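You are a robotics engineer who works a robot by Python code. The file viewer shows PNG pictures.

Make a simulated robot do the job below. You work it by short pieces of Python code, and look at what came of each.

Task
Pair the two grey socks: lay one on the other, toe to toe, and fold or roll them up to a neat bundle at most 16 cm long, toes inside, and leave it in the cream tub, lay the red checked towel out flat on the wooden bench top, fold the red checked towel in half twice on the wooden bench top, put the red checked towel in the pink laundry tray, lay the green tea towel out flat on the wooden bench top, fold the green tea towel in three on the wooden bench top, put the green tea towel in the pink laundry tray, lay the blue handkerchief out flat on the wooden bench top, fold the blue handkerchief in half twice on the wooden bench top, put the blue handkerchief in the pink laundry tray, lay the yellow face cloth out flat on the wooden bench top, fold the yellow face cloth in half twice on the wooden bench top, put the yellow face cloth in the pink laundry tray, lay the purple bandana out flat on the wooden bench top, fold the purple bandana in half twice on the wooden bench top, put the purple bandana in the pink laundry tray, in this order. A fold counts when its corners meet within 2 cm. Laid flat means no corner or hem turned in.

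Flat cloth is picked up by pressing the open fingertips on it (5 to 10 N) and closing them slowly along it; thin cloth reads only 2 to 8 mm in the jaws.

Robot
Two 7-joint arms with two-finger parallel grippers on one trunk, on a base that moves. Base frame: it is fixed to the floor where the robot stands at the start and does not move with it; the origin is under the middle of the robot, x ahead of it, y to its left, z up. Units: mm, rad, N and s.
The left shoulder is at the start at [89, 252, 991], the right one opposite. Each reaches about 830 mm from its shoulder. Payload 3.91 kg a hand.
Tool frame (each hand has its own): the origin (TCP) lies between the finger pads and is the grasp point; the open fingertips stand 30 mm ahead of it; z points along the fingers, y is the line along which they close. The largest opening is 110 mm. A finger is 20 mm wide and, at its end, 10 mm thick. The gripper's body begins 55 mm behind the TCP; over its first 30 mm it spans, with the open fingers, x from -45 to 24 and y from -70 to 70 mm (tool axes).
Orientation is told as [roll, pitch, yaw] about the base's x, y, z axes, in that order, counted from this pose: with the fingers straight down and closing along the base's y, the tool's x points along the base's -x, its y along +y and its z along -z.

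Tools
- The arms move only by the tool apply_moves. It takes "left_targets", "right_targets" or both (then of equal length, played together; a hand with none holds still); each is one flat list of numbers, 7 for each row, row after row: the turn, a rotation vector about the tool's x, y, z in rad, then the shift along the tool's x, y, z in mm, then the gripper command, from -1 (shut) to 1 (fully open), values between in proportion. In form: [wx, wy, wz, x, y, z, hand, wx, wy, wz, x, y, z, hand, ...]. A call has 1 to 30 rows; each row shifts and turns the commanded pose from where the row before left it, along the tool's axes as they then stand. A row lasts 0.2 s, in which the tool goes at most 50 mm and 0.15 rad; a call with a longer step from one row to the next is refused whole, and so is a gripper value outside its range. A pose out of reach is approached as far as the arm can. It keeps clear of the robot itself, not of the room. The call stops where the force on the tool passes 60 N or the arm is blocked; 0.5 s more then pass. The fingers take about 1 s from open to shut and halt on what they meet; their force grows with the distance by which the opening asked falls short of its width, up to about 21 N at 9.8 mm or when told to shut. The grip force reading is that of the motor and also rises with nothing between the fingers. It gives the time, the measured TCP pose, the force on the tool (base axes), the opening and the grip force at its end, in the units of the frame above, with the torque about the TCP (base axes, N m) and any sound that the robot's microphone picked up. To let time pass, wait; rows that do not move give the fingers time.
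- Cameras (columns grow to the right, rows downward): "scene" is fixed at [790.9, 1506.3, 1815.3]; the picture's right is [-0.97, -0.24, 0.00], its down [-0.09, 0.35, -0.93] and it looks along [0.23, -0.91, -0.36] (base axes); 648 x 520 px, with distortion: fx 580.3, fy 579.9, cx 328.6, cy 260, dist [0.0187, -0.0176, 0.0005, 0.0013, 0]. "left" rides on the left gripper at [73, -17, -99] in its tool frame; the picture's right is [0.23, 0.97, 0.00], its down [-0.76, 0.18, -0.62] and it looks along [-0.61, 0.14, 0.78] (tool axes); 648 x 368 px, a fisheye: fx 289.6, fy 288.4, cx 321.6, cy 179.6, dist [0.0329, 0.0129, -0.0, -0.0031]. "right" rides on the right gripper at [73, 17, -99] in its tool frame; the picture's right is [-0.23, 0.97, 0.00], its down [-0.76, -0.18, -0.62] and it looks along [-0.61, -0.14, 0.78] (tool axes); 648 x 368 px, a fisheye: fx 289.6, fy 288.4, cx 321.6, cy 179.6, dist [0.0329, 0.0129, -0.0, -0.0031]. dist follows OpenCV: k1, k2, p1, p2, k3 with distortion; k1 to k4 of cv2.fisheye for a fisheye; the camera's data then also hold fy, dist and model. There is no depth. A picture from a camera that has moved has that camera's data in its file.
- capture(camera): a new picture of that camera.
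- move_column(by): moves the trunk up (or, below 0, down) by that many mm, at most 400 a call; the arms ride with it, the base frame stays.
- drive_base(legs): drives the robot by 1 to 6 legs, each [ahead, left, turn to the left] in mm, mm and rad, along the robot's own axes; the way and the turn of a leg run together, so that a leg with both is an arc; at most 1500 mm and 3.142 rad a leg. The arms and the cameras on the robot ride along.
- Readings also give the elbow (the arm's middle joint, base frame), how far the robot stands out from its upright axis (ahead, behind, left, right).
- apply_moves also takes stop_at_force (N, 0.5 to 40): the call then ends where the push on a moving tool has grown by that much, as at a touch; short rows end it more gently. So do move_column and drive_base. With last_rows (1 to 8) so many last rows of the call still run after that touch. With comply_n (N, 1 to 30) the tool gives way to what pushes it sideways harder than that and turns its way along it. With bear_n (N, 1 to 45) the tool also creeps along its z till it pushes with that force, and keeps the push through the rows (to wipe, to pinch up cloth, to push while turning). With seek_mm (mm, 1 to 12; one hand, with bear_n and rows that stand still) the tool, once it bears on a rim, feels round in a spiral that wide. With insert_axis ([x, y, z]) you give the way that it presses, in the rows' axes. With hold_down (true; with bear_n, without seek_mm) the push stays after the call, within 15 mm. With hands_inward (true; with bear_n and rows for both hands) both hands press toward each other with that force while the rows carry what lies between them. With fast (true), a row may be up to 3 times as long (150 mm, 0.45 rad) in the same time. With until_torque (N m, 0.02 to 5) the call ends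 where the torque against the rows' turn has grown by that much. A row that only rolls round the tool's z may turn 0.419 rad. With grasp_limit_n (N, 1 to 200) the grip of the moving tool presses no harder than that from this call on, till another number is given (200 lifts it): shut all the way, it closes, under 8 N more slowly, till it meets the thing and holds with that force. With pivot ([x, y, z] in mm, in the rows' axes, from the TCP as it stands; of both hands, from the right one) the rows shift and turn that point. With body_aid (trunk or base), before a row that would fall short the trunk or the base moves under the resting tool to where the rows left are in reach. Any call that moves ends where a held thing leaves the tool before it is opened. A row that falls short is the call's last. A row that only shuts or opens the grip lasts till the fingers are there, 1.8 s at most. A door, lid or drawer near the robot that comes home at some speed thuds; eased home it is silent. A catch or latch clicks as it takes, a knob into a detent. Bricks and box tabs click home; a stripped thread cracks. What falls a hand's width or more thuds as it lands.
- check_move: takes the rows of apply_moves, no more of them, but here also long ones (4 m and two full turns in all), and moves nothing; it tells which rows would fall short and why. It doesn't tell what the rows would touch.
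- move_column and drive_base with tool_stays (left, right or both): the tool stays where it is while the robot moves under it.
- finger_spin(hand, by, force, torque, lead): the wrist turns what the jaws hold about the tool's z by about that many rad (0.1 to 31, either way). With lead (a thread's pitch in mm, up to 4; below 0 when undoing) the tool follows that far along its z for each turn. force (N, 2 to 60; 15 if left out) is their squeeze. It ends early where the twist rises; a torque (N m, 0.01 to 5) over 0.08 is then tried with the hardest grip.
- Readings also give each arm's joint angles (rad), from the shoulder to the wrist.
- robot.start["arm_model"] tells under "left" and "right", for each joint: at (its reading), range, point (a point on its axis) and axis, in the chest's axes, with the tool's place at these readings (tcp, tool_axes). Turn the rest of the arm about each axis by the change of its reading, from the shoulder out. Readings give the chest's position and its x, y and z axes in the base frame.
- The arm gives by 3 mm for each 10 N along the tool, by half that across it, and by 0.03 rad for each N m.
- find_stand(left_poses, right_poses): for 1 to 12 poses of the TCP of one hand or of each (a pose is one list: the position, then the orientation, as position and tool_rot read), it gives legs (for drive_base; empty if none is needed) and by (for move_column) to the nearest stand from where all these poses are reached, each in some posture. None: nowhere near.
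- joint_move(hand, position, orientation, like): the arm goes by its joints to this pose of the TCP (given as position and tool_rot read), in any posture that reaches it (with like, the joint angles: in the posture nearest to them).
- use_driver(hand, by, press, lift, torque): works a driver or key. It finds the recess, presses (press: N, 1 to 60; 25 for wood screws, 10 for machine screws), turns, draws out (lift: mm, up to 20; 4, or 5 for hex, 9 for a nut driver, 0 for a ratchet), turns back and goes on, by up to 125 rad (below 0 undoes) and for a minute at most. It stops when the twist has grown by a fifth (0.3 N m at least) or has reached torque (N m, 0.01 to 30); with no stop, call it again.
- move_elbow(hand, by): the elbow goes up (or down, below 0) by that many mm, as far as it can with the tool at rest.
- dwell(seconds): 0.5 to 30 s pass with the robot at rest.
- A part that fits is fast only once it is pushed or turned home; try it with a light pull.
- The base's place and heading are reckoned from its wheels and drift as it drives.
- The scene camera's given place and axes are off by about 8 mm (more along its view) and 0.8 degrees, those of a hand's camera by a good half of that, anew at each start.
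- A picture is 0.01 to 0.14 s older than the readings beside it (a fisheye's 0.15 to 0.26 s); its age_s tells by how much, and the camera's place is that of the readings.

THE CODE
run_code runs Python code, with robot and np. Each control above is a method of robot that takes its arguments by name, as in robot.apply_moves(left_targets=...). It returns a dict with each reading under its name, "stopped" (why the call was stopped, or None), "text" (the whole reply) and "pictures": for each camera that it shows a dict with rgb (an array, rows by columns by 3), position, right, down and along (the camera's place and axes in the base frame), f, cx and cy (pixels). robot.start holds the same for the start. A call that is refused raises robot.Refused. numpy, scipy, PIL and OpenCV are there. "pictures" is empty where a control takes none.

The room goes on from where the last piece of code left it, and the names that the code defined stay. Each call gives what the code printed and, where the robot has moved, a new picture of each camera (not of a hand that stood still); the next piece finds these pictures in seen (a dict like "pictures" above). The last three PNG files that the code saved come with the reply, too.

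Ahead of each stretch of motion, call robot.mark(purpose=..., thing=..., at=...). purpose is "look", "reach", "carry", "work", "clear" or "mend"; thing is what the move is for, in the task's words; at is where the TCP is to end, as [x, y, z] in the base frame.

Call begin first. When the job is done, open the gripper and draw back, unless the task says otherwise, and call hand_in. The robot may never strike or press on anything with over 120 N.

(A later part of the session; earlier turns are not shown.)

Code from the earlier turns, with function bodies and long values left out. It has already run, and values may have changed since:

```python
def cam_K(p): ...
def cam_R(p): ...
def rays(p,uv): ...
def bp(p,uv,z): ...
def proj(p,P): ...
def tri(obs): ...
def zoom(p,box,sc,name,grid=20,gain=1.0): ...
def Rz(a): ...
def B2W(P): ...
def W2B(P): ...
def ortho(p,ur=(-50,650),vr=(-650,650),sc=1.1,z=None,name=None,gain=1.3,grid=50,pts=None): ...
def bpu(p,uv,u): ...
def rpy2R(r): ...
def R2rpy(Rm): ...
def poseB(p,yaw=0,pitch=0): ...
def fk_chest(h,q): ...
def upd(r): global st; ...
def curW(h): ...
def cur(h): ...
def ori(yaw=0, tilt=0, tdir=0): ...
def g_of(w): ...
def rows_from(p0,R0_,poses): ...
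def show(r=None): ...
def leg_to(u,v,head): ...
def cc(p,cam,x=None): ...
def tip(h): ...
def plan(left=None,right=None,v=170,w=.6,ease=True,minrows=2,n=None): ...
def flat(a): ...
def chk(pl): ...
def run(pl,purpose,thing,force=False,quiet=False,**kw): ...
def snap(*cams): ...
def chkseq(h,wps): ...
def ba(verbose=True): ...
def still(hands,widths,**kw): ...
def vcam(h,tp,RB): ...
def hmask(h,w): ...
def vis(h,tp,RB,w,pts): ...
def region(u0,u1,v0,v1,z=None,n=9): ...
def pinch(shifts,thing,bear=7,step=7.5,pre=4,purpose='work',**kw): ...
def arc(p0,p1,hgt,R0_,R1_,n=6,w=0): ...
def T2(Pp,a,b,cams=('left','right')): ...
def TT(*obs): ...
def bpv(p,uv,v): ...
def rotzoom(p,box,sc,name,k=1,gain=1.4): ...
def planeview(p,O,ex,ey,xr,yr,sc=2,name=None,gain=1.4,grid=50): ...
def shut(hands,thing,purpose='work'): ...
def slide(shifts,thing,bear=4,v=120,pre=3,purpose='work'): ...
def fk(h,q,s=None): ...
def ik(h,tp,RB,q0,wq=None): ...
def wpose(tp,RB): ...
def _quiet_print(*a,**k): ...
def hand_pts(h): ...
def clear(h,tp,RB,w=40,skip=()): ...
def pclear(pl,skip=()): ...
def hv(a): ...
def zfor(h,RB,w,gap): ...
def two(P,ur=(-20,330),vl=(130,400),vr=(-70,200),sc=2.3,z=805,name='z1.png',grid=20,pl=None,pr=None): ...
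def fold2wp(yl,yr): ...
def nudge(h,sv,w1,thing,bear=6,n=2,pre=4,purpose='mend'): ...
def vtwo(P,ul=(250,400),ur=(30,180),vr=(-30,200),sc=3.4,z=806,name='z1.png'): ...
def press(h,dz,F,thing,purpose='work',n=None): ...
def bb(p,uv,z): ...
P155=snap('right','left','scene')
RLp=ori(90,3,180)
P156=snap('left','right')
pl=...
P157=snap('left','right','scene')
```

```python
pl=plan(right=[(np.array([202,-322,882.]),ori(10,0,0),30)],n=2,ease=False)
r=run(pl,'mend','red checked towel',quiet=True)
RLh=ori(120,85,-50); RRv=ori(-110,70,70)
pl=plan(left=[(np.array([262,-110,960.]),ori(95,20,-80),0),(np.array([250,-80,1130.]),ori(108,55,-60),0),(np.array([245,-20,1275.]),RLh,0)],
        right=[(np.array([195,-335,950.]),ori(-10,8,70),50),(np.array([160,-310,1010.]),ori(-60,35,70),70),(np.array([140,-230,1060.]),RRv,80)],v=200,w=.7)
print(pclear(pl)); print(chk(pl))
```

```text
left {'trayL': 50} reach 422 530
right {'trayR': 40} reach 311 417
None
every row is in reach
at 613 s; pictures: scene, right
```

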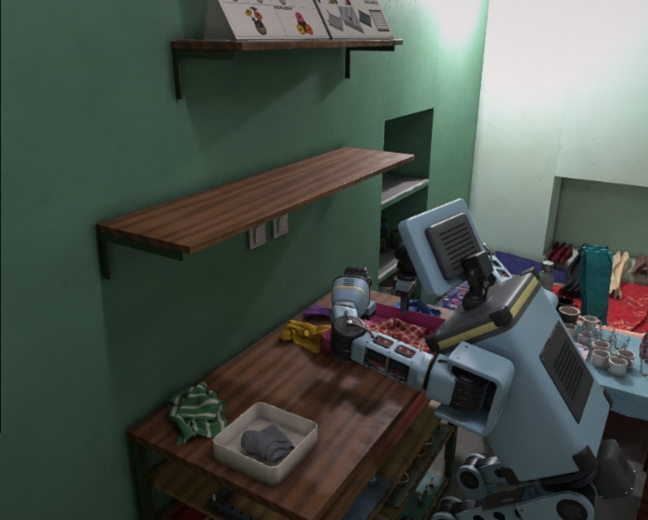

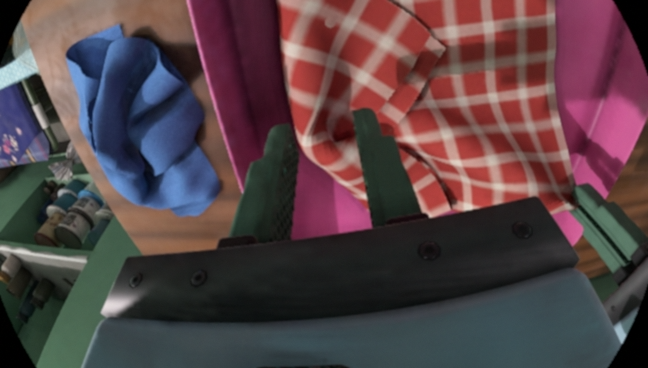

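```python
pl=plan(left=[(np.array([262,-110,960.]),ori(95,20,-80),0),(np.array([250,-90,1130.]),ori(108,55,-60),0),(np.array([245,-20,1275.]),RLh,0)],
        right=[(np.array([198,-325,940.]),ori(0,0,0),40),(np.array([180,-305,990.]),ori(-45,8,70),60),(np.array([150,-250,1030.]),ori(-90,28,70),80)],v=200,w=.7)
r=run(pl,'mend','red checked towel')
robot.mark(purpose='mend',thing='red checked towel',at=flat(B2W(cur('left')[0]+[0,225,0])))
r=upd(robot.drive_base(legs=[[0,222,-0.013]]))
print([l for l in r['text'].split('\n') if l.startswith(('robot x',))], r['stopped']); show()
SH={'left':np.array([-189,401,991.]),'right':np.array([-189,-103,991.])}
pl=plan(right=[(np.array([130,-10,1070.]),RRv,80)],v=150,w=.8)
r=run(pl,'mend','red checked towel')
P158=snap('left','right','scene')
zoom(P158['scene'],(220,180,400,420),4,'z1.png',gain=1.6)
```

```text
rows 16
t 616.9 stopped: None
left: tcp[ 225.7    4.3 1277.1] tip[ 245.   -18.6 1274.5] z[ 0.64 -0.76 -0.09] y[-0.76 -0.62 -0.17] w=2.6 gf=13.4 F=[0.1, -0.1, -0.1] q=[ 2.51  0.7  -0.92  1.89 -1.74  0.94  0.41] el=[  55.  375. 1091.]
right: tcp[ 145.5 -261.  1056.7] tip[ 150.3 -247.8 1030.2] z[ 0.16  0.44 -0.88] y[ 0.99 -0.04  0.16] w=79.7 gf=0.1 F=[-0.3, -0.3, 0.1] q=[ 2.63  1.01 -1.29  2.06 -1.02  1.52 -0.36] el=[  -6. -593. 1082.]
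['robot x, y, heading: [673.2, 212.9, -0.292]'] None
t 620.0 stopped: None
left: tcp[ 225.1  223.9 1276.3] tip[ 244.2  200.9 1273.7] z[ 0.64 -0.77 -0.09] y[-0.77 -0.62 -0.17] w=2.6 gf=12.7 F=[-0.5, 0.4, 0.6] q=[ 2.51  0.7  -0.92  1.89 -1.74  0.94  0.41] el=[  60.  597. 1089.]
right: tcp[ 143.1  -41.8 1057.8] tip[ 148.   -28.6 1031.3] z[ 0.16  0.44 -0.88] y[ 0.99 -0.04  0.16] w=79.7 gf=0.1 F=[0.0, 1.0, 0.3] q=[ 2.63  1.01 -1.29  2.06 -1.02  1.52 -0.36] el=[ -10. -370. 1082.]
rows 8
t 622.3 stopped: None
left: tcp[ 225.2  223.9 1276.3] tip[ 244.3  201.  1273.7] z[ 0.64 -0.77 -0.09] y[-0.77 -0.62 -0.17] w=2.6 gf=12.7 F=[-0.4, 0.0, 0.4] q=[ 2.51  0.7  -0.92  1.89 -1.74  0.94  0.41] el=[  60.  597. 1089.]
right: tcp[ 119.5  -37.3 1078.1] tip[ 129.4  -10.8 1068. ] z[ 0.33  0.88 -0.34] y[ 0.94 -0.35  0.  ] w=79.7 gf=0.0 F=[-0.4, -0.1, -0.4] q=[ 2.37  1.41 -1.16  2.33 -0.86  0.76 -0.28] el=[-113. -426. 1018.]
at 623 s; pictures: scene, right, left, z1.png
```

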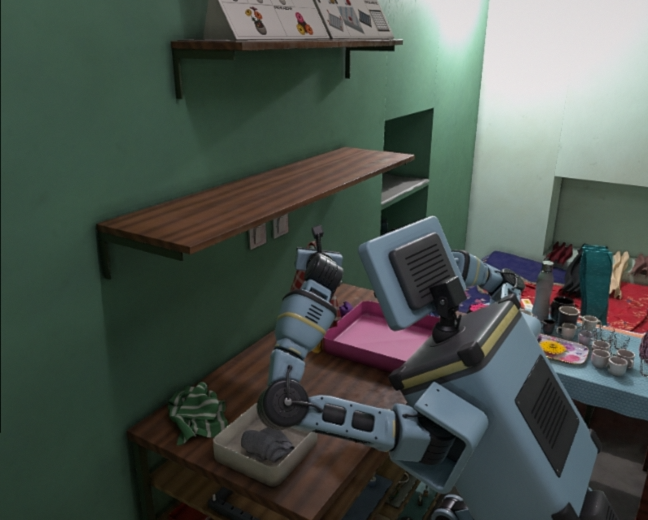

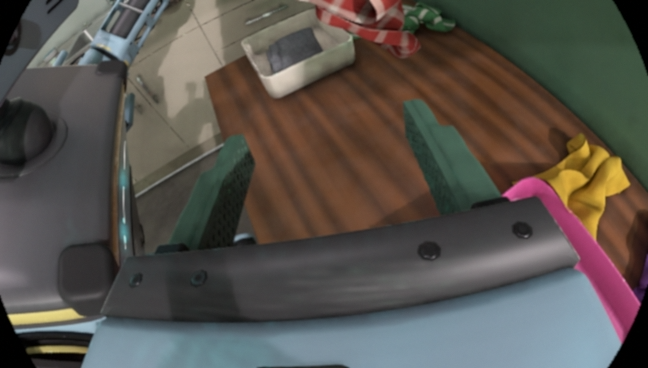

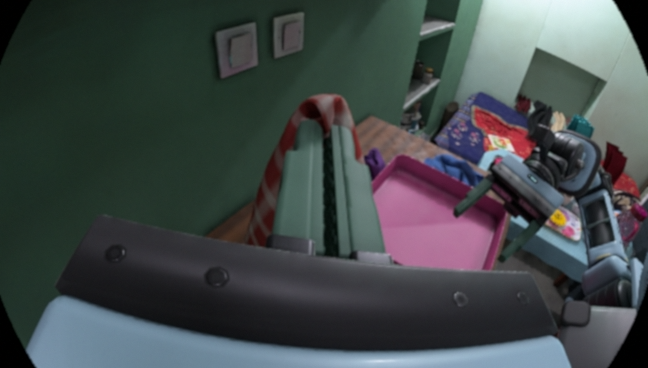

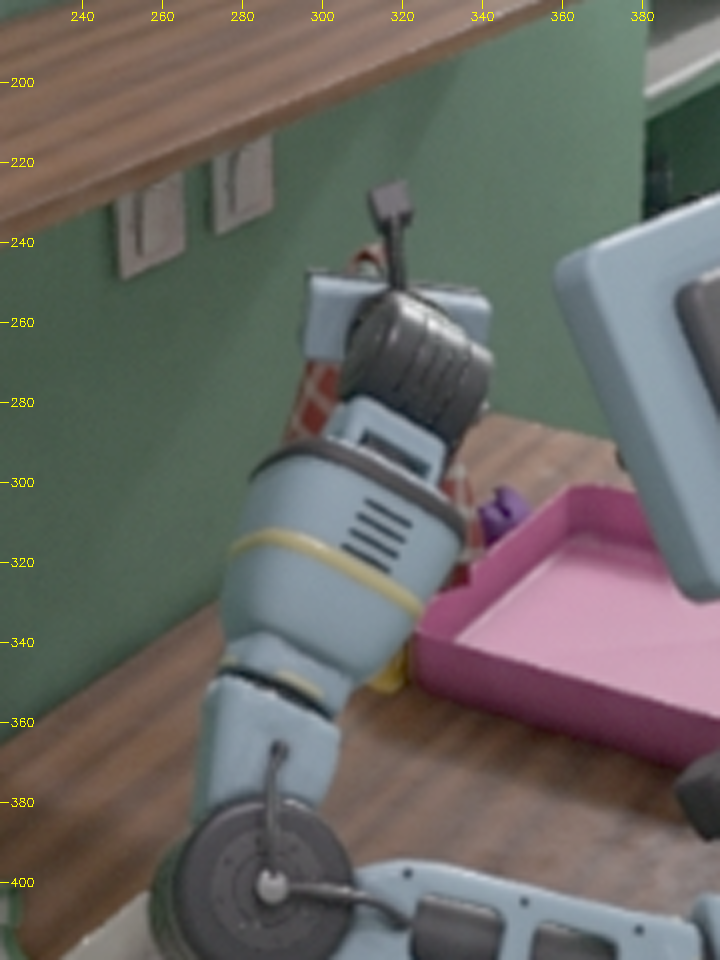

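```python
RRv=ori(-118,98,62)
pl=plan(right=[(np.array([150,10,1100.]),RRv,80)],v=150,w=.8)
r=run(pl,'mend','red checked towel')
P159=snap('right','scene')
zoom(P159['right'],(230,0,470,220),4,'z1.png',gain=1.4)
```

```text
rows 6
t 624.2 stopped: None
left: tcp[ 225.3  223.8 1276.3] tip[ 244.3  200.7 1273.7] z[ 0.64 -0.77 -0.09] y[-0.77 -0.62 -0.17] w=2.6 gf=13.1 F=[0.2, 0.7, -1.1] q=[ 2.51  0.7  -0.92  1.89 -1.74  0.94  0.41] el=[  60.  597. 1089.]
right: tcp[ 137.2  -14.7 1096.1] tip[ 151.    11.6 1100.1] z[0.46 0.88 0.13] y[ 0.89 -0.46  0.  ] w=79.7 gf=0.0 F=[-0.1, 0.4, 0.1] q=[ 2.18  1.45 -1.21  2.48 -0.95  0.08 -0.35] el=[-120. -432. 1000.]
at 624 s; pictures: scene, right, z1.png
```

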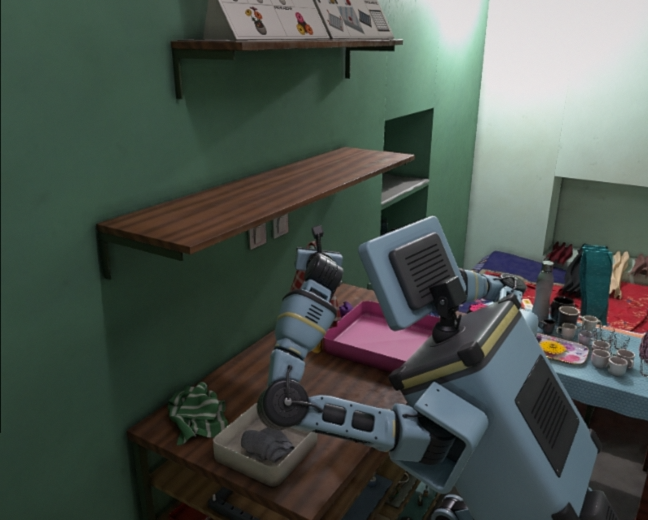

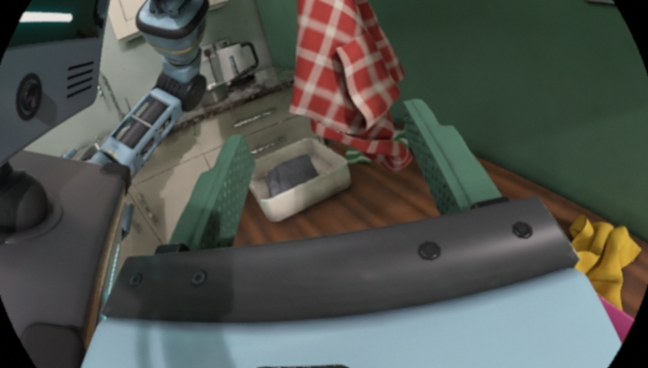

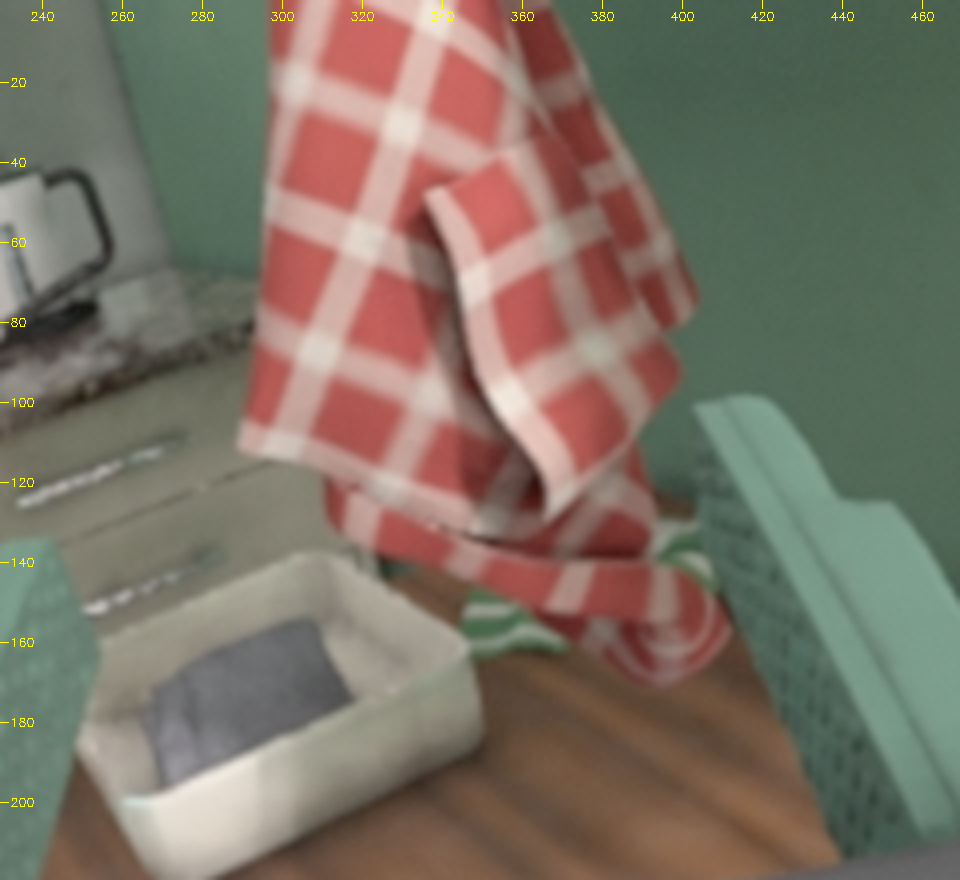

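```python
for uv in [(404,76),(290,112),(336,48),(366,129),(395,170)]:
    o,d=rays(cc(P159['right'],'right'),np.array([uv],float)) if False else (None,None)
pr=cc(P159['right'],'right')
def onv(p,uv,v):
    a=W2B(np.array(p['position']));b=W2B(bp(p,uv,a[2]-100)[0]);d=b-a
    return np.round(a+d*(v-a[1])/d[1])
for uv in [(404,76),(290,112),(336,48),(366,129),(395,170)]: print(uv,[onv(pr,uv,v).tolist() for v in (150,200,250)])
RRv=ori(-95,92,85)
pl=plan(right=[(np.array([310,40,1075.]),RRv,80)],v=170,w=.8)
print(pclear(pl))
r=run(pl,'mend','red checked towel')
P160=snap('right','scene')
zoom(P160['right'],(180,0,450,220),3.6,'z1.png',gain=1.4)
```

```text
(404, 76) [[320.0, 150.0, 1075.0], [361.0, 200.0, 1060.0], [402.0, 250.0, 1045.0]]
(290, 112) [[174.0, 150.0, 1077.0], [188.0, 200.0, 1063.0], [202.0, 250.0, 1048.0]]
(336, 48) [[239.0, 150.0, 1126.0], [264.0, 200.0, 1120.0], [290.0, 250.0, 1115.0]]
(366, 129) [[255.0, 150.0, 1029.0], [284.0, 200.0, 1005.0], [314.0, 250.0, 981.0]]
(395, 170) [[289.0, 150.0, 958.0], [324.0, 200.0, 921.0], [360.0, 250.0, 885.0]]
right {} reach 275 491
None
rows 7
t 626.2 stopped: None
left: tcp[ 225.   223.9 1276.4] tip[ 244.1  200.9 1273.8] z[ 0.64 -0.77 -0.09] y[-0.77 -0.62 -0.17] w=2.6 gf=13.4 F=[0.0, 0.6, -0.4] q=[ 2.5   0.7  -0.92  1.89 -1.74  0.94  0.41] el=[  61.  596. 1090.]
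right: tcp[ 305.5   10.3 1074. ] tip[ 308.2   40.1 1075.2] z[0.09 1.   0.04] y[ 1.   -0.09 -0.  ] w=79.7 gf=0.2 F=[-0.5, -0.3, 0.3] q=[ 1.91  0.81 -0.9   1.58 -0.56  0.89 -1.01] el=[  51. -328.  937.]
at 626 s; pictures: scene, right, z1.png
```

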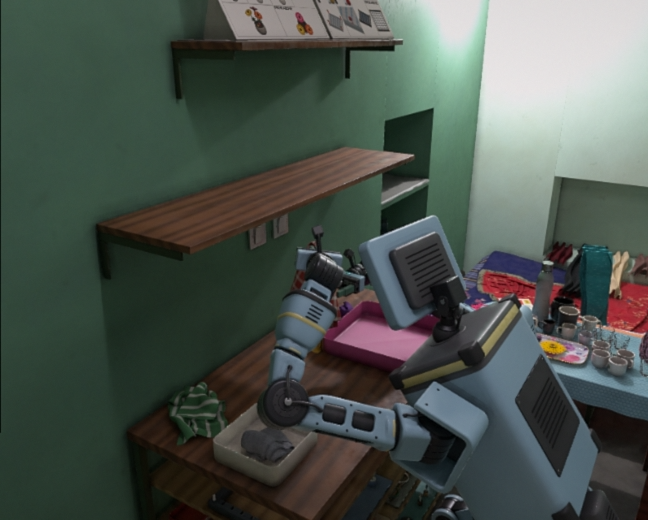

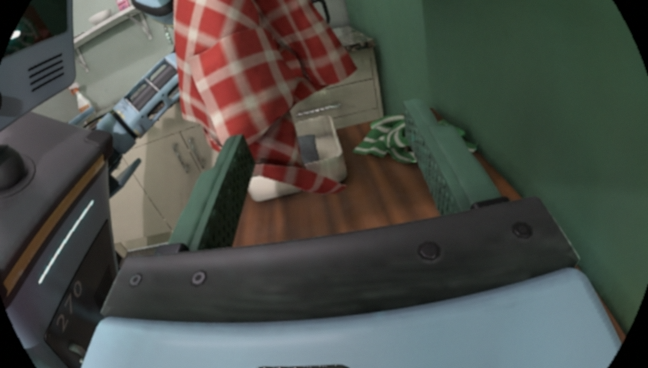

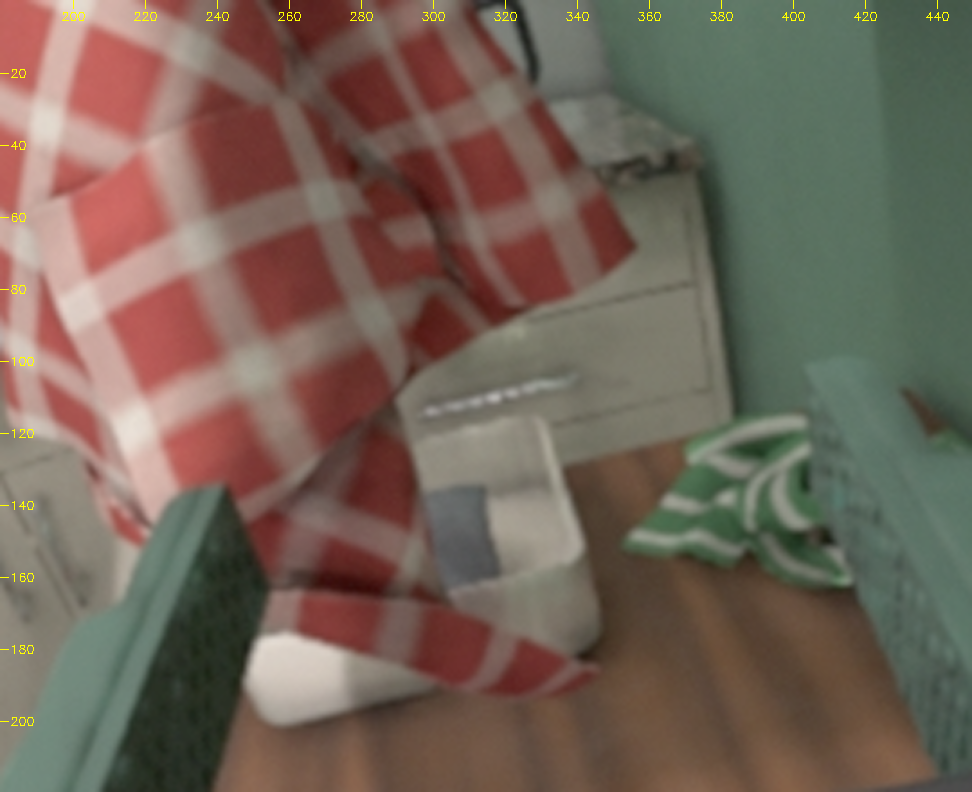

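```python
show()
import inspect
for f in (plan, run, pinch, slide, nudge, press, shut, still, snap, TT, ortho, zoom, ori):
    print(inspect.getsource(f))
```

```text
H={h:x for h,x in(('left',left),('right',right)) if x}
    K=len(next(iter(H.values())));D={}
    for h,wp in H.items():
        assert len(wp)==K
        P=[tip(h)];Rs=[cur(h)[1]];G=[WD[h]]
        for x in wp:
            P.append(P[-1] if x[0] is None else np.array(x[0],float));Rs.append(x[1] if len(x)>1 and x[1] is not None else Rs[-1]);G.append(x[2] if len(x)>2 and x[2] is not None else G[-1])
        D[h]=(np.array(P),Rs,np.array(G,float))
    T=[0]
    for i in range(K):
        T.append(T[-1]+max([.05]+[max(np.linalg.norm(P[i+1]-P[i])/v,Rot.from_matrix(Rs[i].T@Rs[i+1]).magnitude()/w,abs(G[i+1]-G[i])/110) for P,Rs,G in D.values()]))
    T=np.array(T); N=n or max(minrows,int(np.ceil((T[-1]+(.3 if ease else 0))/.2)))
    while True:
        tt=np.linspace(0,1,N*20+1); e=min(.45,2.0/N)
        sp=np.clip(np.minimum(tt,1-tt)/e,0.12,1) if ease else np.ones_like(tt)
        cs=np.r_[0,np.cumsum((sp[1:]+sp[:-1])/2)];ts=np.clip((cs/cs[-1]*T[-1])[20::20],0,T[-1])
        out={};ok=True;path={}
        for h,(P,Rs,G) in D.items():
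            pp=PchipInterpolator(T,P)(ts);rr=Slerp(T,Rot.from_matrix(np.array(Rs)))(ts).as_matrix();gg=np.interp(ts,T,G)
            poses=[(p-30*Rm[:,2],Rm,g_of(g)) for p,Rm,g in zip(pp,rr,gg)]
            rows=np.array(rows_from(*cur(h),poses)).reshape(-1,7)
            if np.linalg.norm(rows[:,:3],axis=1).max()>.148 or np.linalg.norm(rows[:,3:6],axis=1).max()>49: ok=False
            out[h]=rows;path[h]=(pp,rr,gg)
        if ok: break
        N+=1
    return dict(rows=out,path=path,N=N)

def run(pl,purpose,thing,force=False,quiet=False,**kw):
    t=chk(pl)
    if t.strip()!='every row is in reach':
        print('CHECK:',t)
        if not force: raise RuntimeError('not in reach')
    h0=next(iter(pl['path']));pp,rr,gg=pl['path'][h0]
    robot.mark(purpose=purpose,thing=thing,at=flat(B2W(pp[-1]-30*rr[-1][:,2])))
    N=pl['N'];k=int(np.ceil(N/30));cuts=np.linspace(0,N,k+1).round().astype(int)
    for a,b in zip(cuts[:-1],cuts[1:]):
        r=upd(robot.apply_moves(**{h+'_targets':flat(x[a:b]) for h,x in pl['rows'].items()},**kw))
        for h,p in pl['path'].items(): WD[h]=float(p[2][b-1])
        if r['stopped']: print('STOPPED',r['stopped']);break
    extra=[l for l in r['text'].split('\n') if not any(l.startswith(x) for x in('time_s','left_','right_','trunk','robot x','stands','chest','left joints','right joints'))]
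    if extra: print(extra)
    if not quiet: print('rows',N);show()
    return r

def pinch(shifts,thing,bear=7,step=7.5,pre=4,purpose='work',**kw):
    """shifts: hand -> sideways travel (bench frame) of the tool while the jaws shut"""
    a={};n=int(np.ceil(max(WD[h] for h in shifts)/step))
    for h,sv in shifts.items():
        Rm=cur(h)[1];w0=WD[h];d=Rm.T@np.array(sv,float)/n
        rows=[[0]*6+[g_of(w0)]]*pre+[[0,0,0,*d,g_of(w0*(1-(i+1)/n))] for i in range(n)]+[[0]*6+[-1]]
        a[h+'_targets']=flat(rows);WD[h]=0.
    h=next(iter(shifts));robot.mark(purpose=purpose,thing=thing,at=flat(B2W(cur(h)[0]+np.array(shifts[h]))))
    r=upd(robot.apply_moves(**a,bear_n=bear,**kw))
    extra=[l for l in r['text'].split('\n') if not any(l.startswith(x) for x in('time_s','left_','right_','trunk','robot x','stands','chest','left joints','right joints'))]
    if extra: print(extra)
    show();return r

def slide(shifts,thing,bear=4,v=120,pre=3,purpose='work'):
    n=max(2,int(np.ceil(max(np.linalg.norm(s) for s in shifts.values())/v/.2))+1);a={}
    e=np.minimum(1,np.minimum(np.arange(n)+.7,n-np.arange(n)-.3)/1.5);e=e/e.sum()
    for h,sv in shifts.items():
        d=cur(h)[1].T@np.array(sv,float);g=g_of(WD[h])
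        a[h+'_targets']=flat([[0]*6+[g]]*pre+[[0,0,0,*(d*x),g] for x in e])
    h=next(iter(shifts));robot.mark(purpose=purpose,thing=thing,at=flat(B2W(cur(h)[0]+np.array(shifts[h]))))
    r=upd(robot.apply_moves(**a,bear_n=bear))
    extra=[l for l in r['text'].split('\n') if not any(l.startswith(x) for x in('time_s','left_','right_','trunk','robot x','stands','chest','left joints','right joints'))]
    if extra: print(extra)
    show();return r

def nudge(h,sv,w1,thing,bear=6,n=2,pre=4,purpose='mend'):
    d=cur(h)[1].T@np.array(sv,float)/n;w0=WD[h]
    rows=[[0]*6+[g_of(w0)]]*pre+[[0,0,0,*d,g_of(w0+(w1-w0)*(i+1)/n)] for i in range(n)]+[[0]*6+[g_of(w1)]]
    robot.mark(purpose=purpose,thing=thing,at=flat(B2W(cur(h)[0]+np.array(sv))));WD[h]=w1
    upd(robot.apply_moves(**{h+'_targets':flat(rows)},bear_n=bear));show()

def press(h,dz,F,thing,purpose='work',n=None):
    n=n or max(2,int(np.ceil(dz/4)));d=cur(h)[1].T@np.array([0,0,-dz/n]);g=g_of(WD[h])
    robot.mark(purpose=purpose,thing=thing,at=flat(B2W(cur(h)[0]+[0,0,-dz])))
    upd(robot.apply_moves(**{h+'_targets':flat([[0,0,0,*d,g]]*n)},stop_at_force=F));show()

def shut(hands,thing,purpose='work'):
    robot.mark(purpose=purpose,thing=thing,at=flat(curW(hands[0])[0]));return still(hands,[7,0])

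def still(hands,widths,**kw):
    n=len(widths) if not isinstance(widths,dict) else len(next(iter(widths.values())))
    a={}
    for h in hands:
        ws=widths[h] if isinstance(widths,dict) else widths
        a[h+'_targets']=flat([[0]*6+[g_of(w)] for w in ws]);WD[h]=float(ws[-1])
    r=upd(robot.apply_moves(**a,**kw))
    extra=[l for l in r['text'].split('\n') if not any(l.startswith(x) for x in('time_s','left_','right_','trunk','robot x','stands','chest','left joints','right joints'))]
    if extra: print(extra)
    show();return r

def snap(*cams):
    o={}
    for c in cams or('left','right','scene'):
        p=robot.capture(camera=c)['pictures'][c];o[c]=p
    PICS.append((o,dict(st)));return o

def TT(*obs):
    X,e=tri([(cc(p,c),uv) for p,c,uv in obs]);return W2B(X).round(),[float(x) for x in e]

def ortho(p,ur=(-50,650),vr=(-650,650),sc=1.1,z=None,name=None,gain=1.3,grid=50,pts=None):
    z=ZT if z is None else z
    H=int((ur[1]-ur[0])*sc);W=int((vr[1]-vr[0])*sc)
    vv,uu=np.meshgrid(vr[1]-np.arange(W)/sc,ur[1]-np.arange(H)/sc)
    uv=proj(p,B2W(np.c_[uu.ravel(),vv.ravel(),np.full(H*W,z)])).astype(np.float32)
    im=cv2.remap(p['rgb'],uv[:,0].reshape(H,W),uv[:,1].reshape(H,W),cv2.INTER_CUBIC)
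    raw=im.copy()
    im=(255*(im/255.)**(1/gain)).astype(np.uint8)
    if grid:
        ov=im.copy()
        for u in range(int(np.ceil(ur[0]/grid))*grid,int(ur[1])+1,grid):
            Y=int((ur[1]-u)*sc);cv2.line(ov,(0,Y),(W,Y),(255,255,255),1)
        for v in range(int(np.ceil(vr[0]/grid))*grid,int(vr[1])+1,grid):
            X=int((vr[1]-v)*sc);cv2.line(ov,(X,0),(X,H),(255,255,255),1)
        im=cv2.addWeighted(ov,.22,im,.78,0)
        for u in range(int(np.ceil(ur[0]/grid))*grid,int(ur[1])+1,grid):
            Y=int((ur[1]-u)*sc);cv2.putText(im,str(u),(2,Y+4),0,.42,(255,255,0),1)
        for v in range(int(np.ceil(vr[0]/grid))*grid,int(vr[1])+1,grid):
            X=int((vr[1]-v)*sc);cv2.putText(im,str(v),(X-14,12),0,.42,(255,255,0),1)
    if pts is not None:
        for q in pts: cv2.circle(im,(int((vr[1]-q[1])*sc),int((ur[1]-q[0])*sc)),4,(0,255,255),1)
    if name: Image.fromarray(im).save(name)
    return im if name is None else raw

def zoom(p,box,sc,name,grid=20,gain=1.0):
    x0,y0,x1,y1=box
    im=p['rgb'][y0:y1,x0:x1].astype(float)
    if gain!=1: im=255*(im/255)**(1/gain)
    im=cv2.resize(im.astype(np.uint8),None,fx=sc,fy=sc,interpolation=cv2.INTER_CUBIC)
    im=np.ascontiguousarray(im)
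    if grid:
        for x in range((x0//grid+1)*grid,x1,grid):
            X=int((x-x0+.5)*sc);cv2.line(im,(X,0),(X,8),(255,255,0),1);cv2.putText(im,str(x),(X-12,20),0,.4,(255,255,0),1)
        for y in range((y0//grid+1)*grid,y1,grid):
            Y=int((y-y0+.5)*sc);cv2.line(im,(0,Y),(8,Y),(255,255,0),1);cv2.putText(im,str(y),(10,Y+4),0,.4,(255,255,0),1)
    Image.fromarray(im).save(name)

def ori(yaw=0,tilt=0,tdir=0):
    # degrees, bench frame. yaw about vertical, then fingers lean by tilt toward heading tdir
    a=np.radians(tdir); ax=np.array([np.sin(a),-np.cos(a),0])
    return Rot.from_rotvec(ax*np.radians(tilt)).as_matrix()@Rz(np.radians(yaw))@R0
at 626 s; pictures: none, as the robot has not moved
```

```python
show()
P161=snap()
zoom(P161['right'],(120,0,560,368),2.2,'a.png',gain=1.2)
zoom(P159['right'],(120,0,560,368),2.2,'b.png',gain=1.2)
zoom(P161['scene'],(150,80,500,420),2.6,'c.png',gain=1.2)
print(TT((P159['right'],'right',(404,76)),(P160['right'],'right',(356,68))))
```

```text
t 626.2 stopped: None
left: tcp[ 225.   223.9 1276.4] tip[ 244.1  200.9 1273.8] z[ 0.64 -0.77 -0.09] y[-0.77 -0.62 -0.17] w=2.6 gf=13.4 F=[0.0, 0.6, -0.4] q=[ 2.5   0.7  -0.92  1.89 -1.74  0.94  0.41] el=[  61.  596. 1090.]
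right: tcp[ 305.5   10.3 1074. ] tip[ 308.2   40.1 1075.2] z[0.09 1.   0.04] y[ 1.   -0.09 -0.  ] w=79.7 gf=0.2 F=[-0.5, -0.3, 0.3] q=[ 1.91  0.81 -0.9   1.58 -0.56  0.89 -1.01] el=[  51. -328.  937.]
(array([ 349.,  185., 1065.]), [0.0, 0.0])
at 626 s; pictures: a.png, b.png, c.png
```

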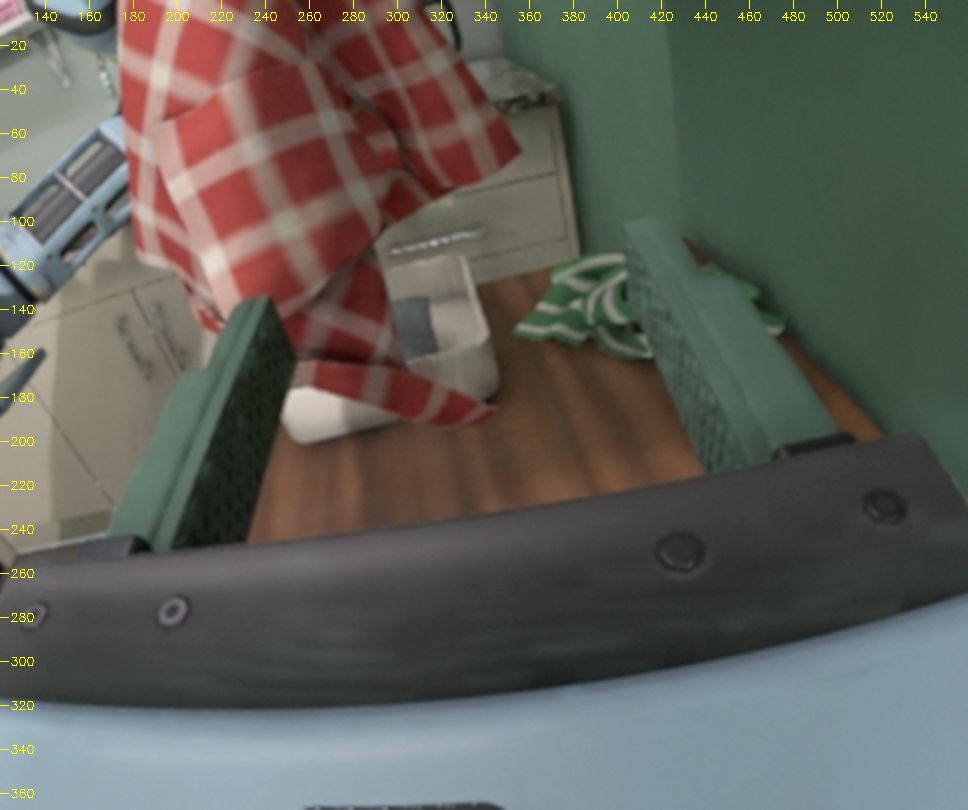

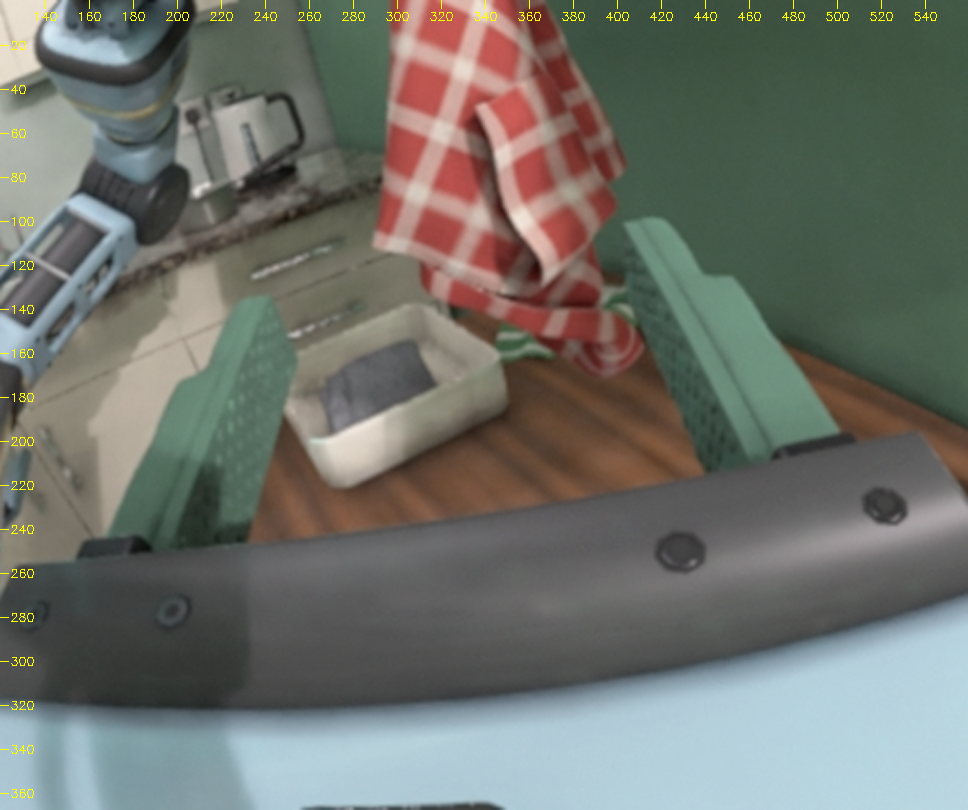

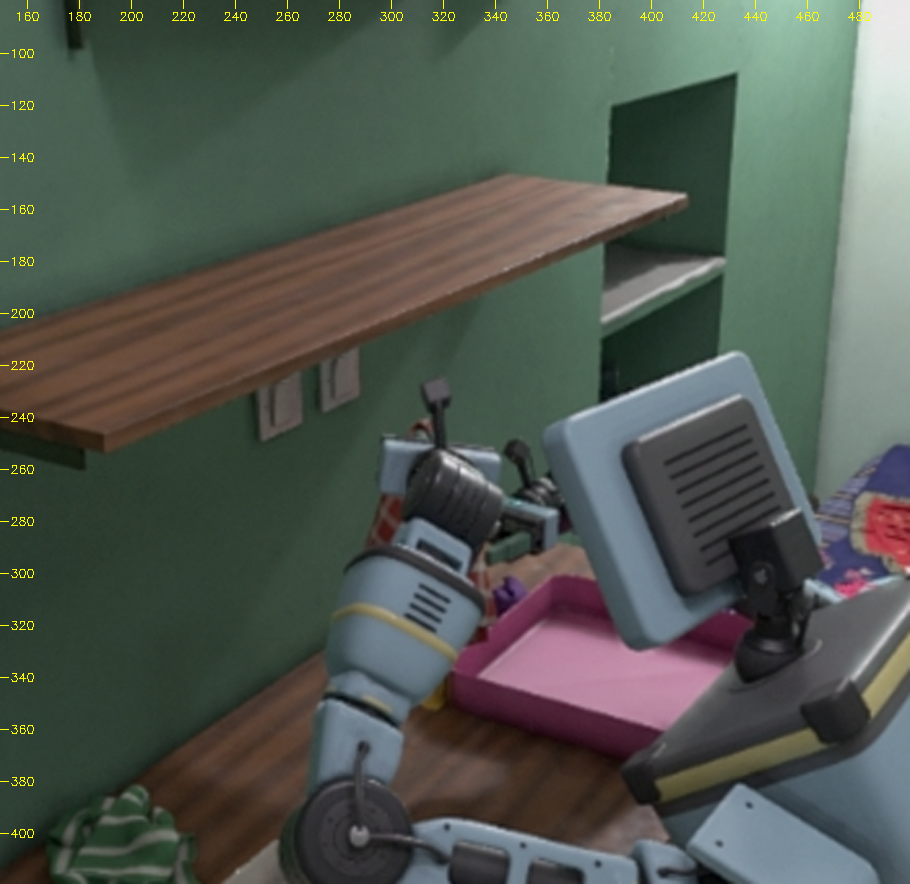

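```python
zoom(P161['left'],(0,0,648,368),1.7,'a.png',gain=1.3)
zoom(P161['right'],(260,0,380,130),7,'b.png',gain=1.2)
zoom(P159['right'],(280,0,430,180),5.5,'c.png',gain=1.2)
```

```text
at 626 s; pictures: a.png, b.png, c.png
```

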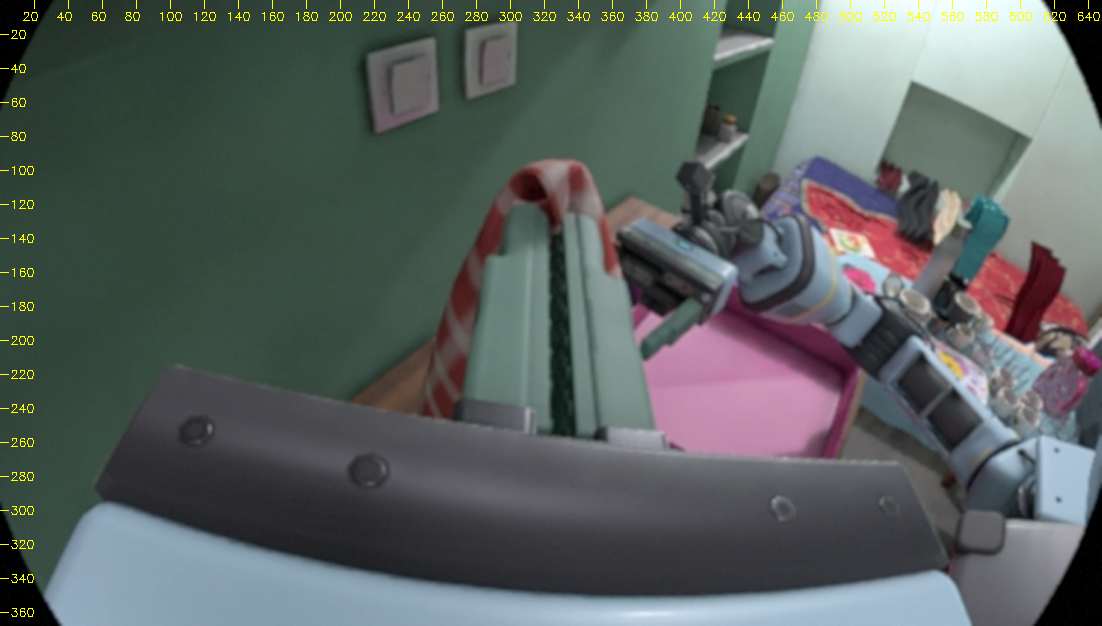

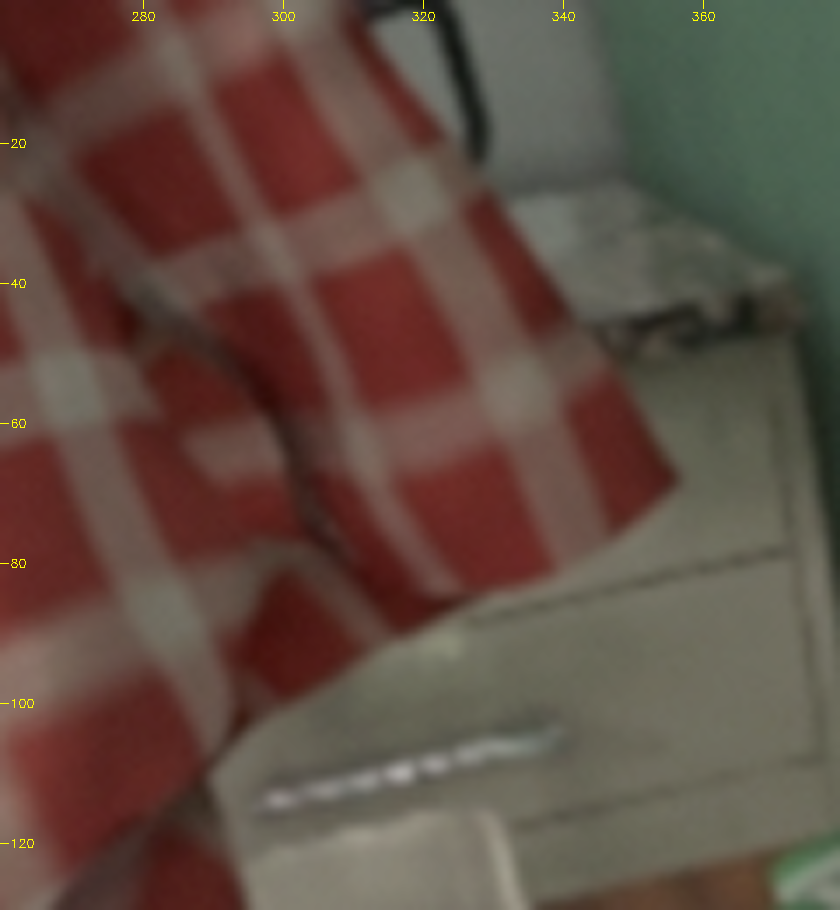

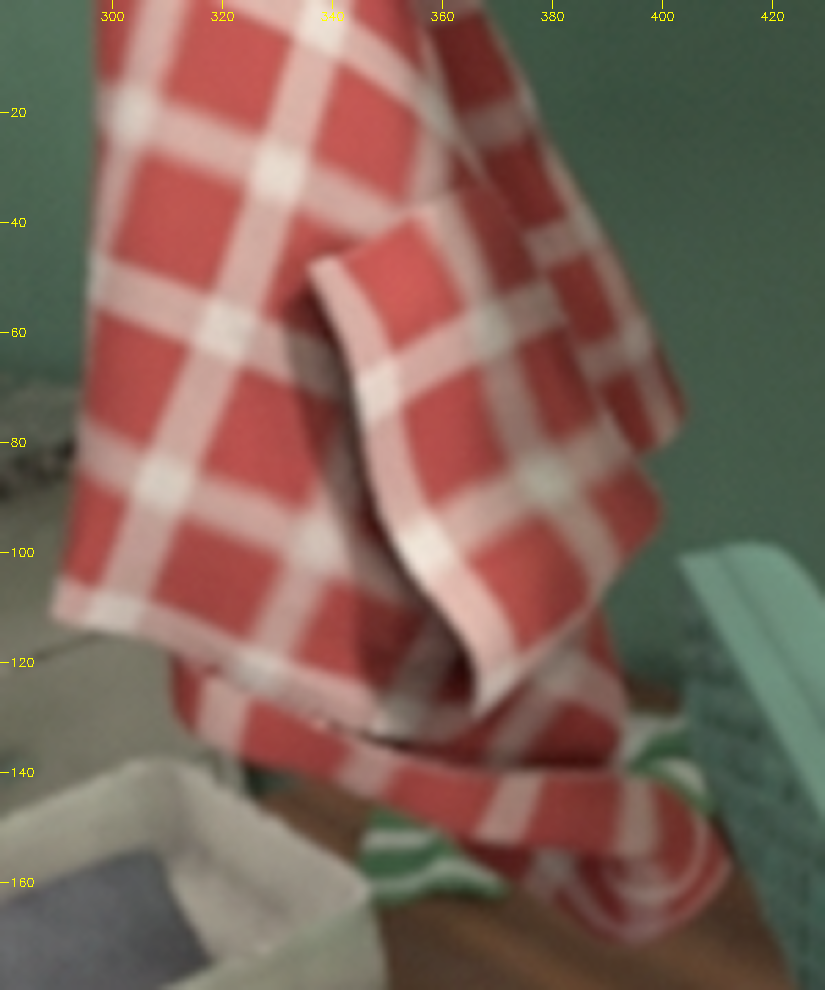

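```python
A=P159['right'];B=P161['right']
for a,b in [((404,76),(356.5,68)),((395.5,63),(333.5,56)),((384,40),(318,27.5)),((401,80),(343,78.5)),((397,83),(325,85)),((336,48),(187,57)),((348,71),(200,85)),((357,99),(217,121)),((369,59),(235,68)),((378,87),(250,103)),((399,92),(289,110))]:
    print(a,b,TT((A,'right',a),(B,'right',b)))
```

```text
(404, 76) (356.5, 68) (array([ 350.,  186., 1064.]), [0.1, 0.1])
(395.5, 63) (333.5, 56) (array([ 330.,  174., 1086.]), [1.8, 1.8])
(384, 40) (318, 27.5) (array([ 322.,  181., 1115.]), [3.1, 3.1])
(401, 80) (343, 78.5) (array([ 333.,  173., 1063.]), [1.7, 1.7])
(397, 83) (325, 85) (array([ 315.,  159., 1065.]), [1.7, 1.7])
(336, 48) (187, 57) (array([ 223.,  119., 1128.]), [0.9, 0.9])
(348, 71) (200, 85) (array([ 226.,  113., 1106.]), [1.0, 1.0])
(357, 99) (217, 121) (array([ 229.,  110., 1077.]), [2.5, 2.5])
(369, 59) (235, 68) (array([ 255.,  119., 1109.]), [2.0, 2.0])
(378, 87) (250, 103) (array([ 257.,  115., 1081.]), [1.9, 1.9])
(399, 92) (289, 110) (array([ 284.,  116., 1067.]), [2.8, 2.8])
at 626 s; pictures: none, as the robot has not moved
```

```python
pl=plan(left=[((220,230,1274),ori(85,85,-85),None)],right=[((322,70,1072),ori(-75,92,105),None)],v=120,w=.45)
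pclear(pl);print(chk(pl))
run(pl,'reach','red checked towel')
P162=snap()
zoom(P162['right'],(120,0,560,368),2.2,'a.png',gain=1.2)
```

```text
left {} reach 423 495
right {} reach 492 573
every row is in reach
rows 9
t 628.3 stopped: None
left: tcp[ 216.   260.1 1277.7] tip[ 218.7  230.4 1275.1] z[ 0.09 -0.99 -0.09] y[-0.98 -0.07 -0.17] w=2.6 gf=13.1 F=[0.5, -0.1, -0.6] q=[ 2.27  0.61 -0.62  1.56 -0.98  1.14 -0.44] el=[  87.  576. 1038.]
right: tcp[ 331.6   42.  1071.6] tip[ 323.8   71.  1072.6] z[-0.26  0.97  0.03] y[ 0.97  0.26 -0.  ] w=79.7 gf=0.0 F=[-0.3, 0.4, 0.9] q=[ 2.01  0.5  -0.91  1.1  -0.48  1.39 -1.16] el=[ 107. -243.  953.]
at 629 s; pictures: scene, right, left, a.png
```

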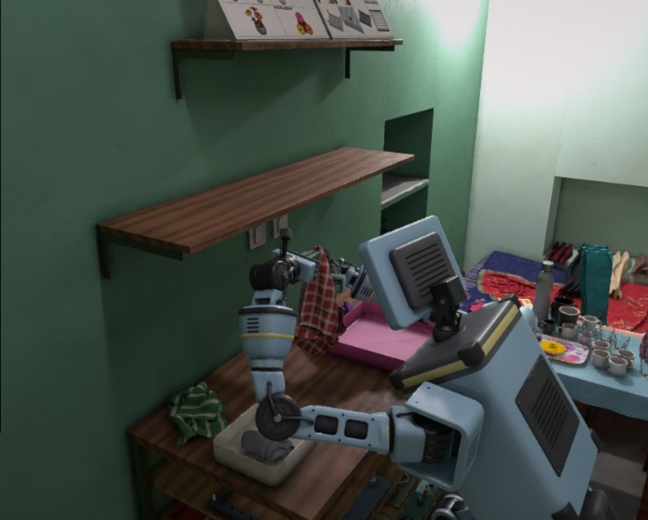

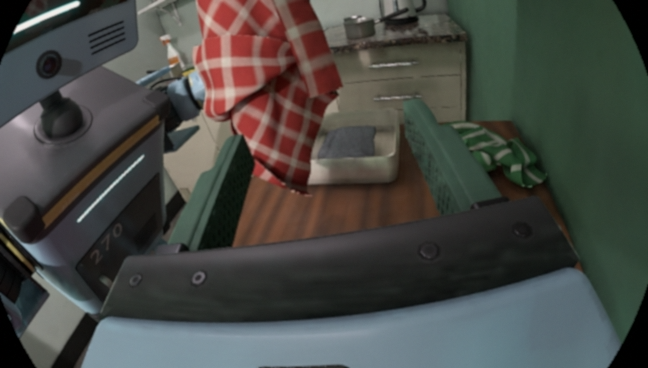

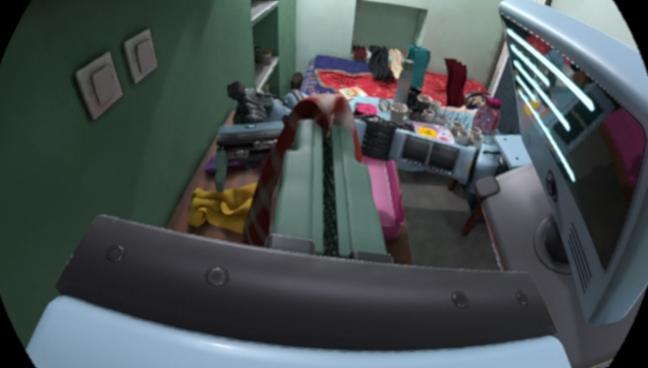

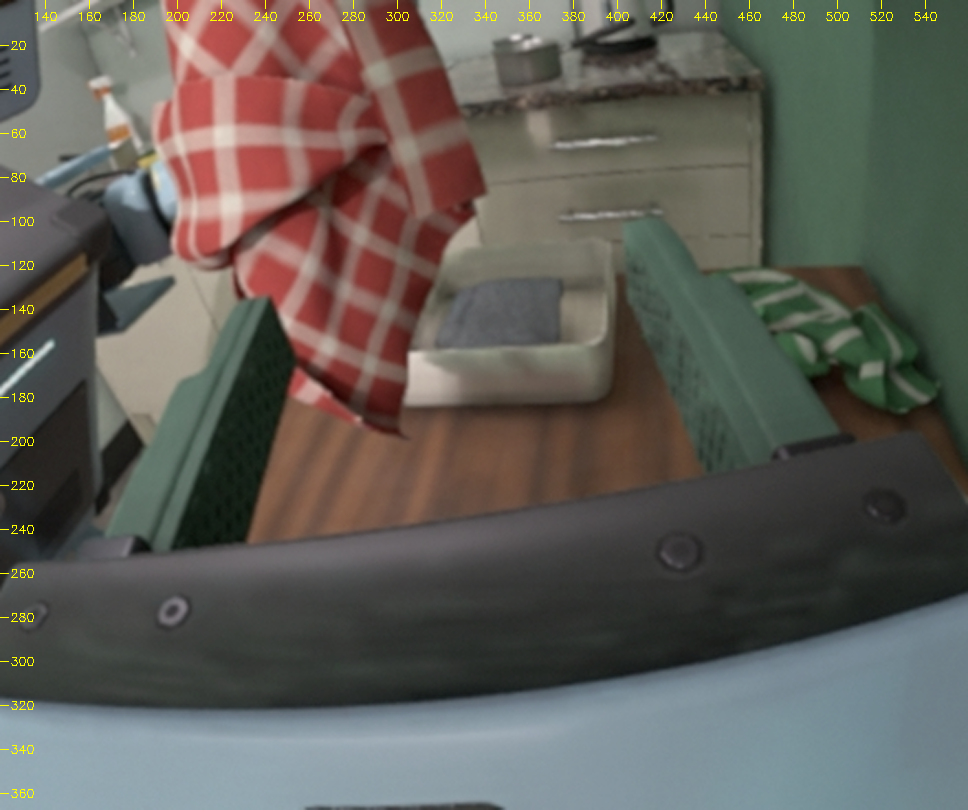

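```python
zoom(P162['right'],(250,0,380,150),6.5,'a.png',gain=1.4)
zoom(P162['scene'],(280,230,370,370),7,'b.png',gain=1.4)
for v in (130,145,157,170): print(v,onv(cc(P162['right'],'right'),(340,87),v).round(), onv(cc(P162['right'],'right'),(310,98),v).round())
```

```text
130 [ 319.  130. 1076.] [ 295.  130. 1071.]
145 [ 314.  145. 1071.] [ 289.  145. 1065.]
157 [ 311.  157. 1067.] [ 284.  157. 1060.]
170 [ 307.  170. 1062.] [ 279.  170. 1055.]
at 629 s; pictures: a.png, b.png
```

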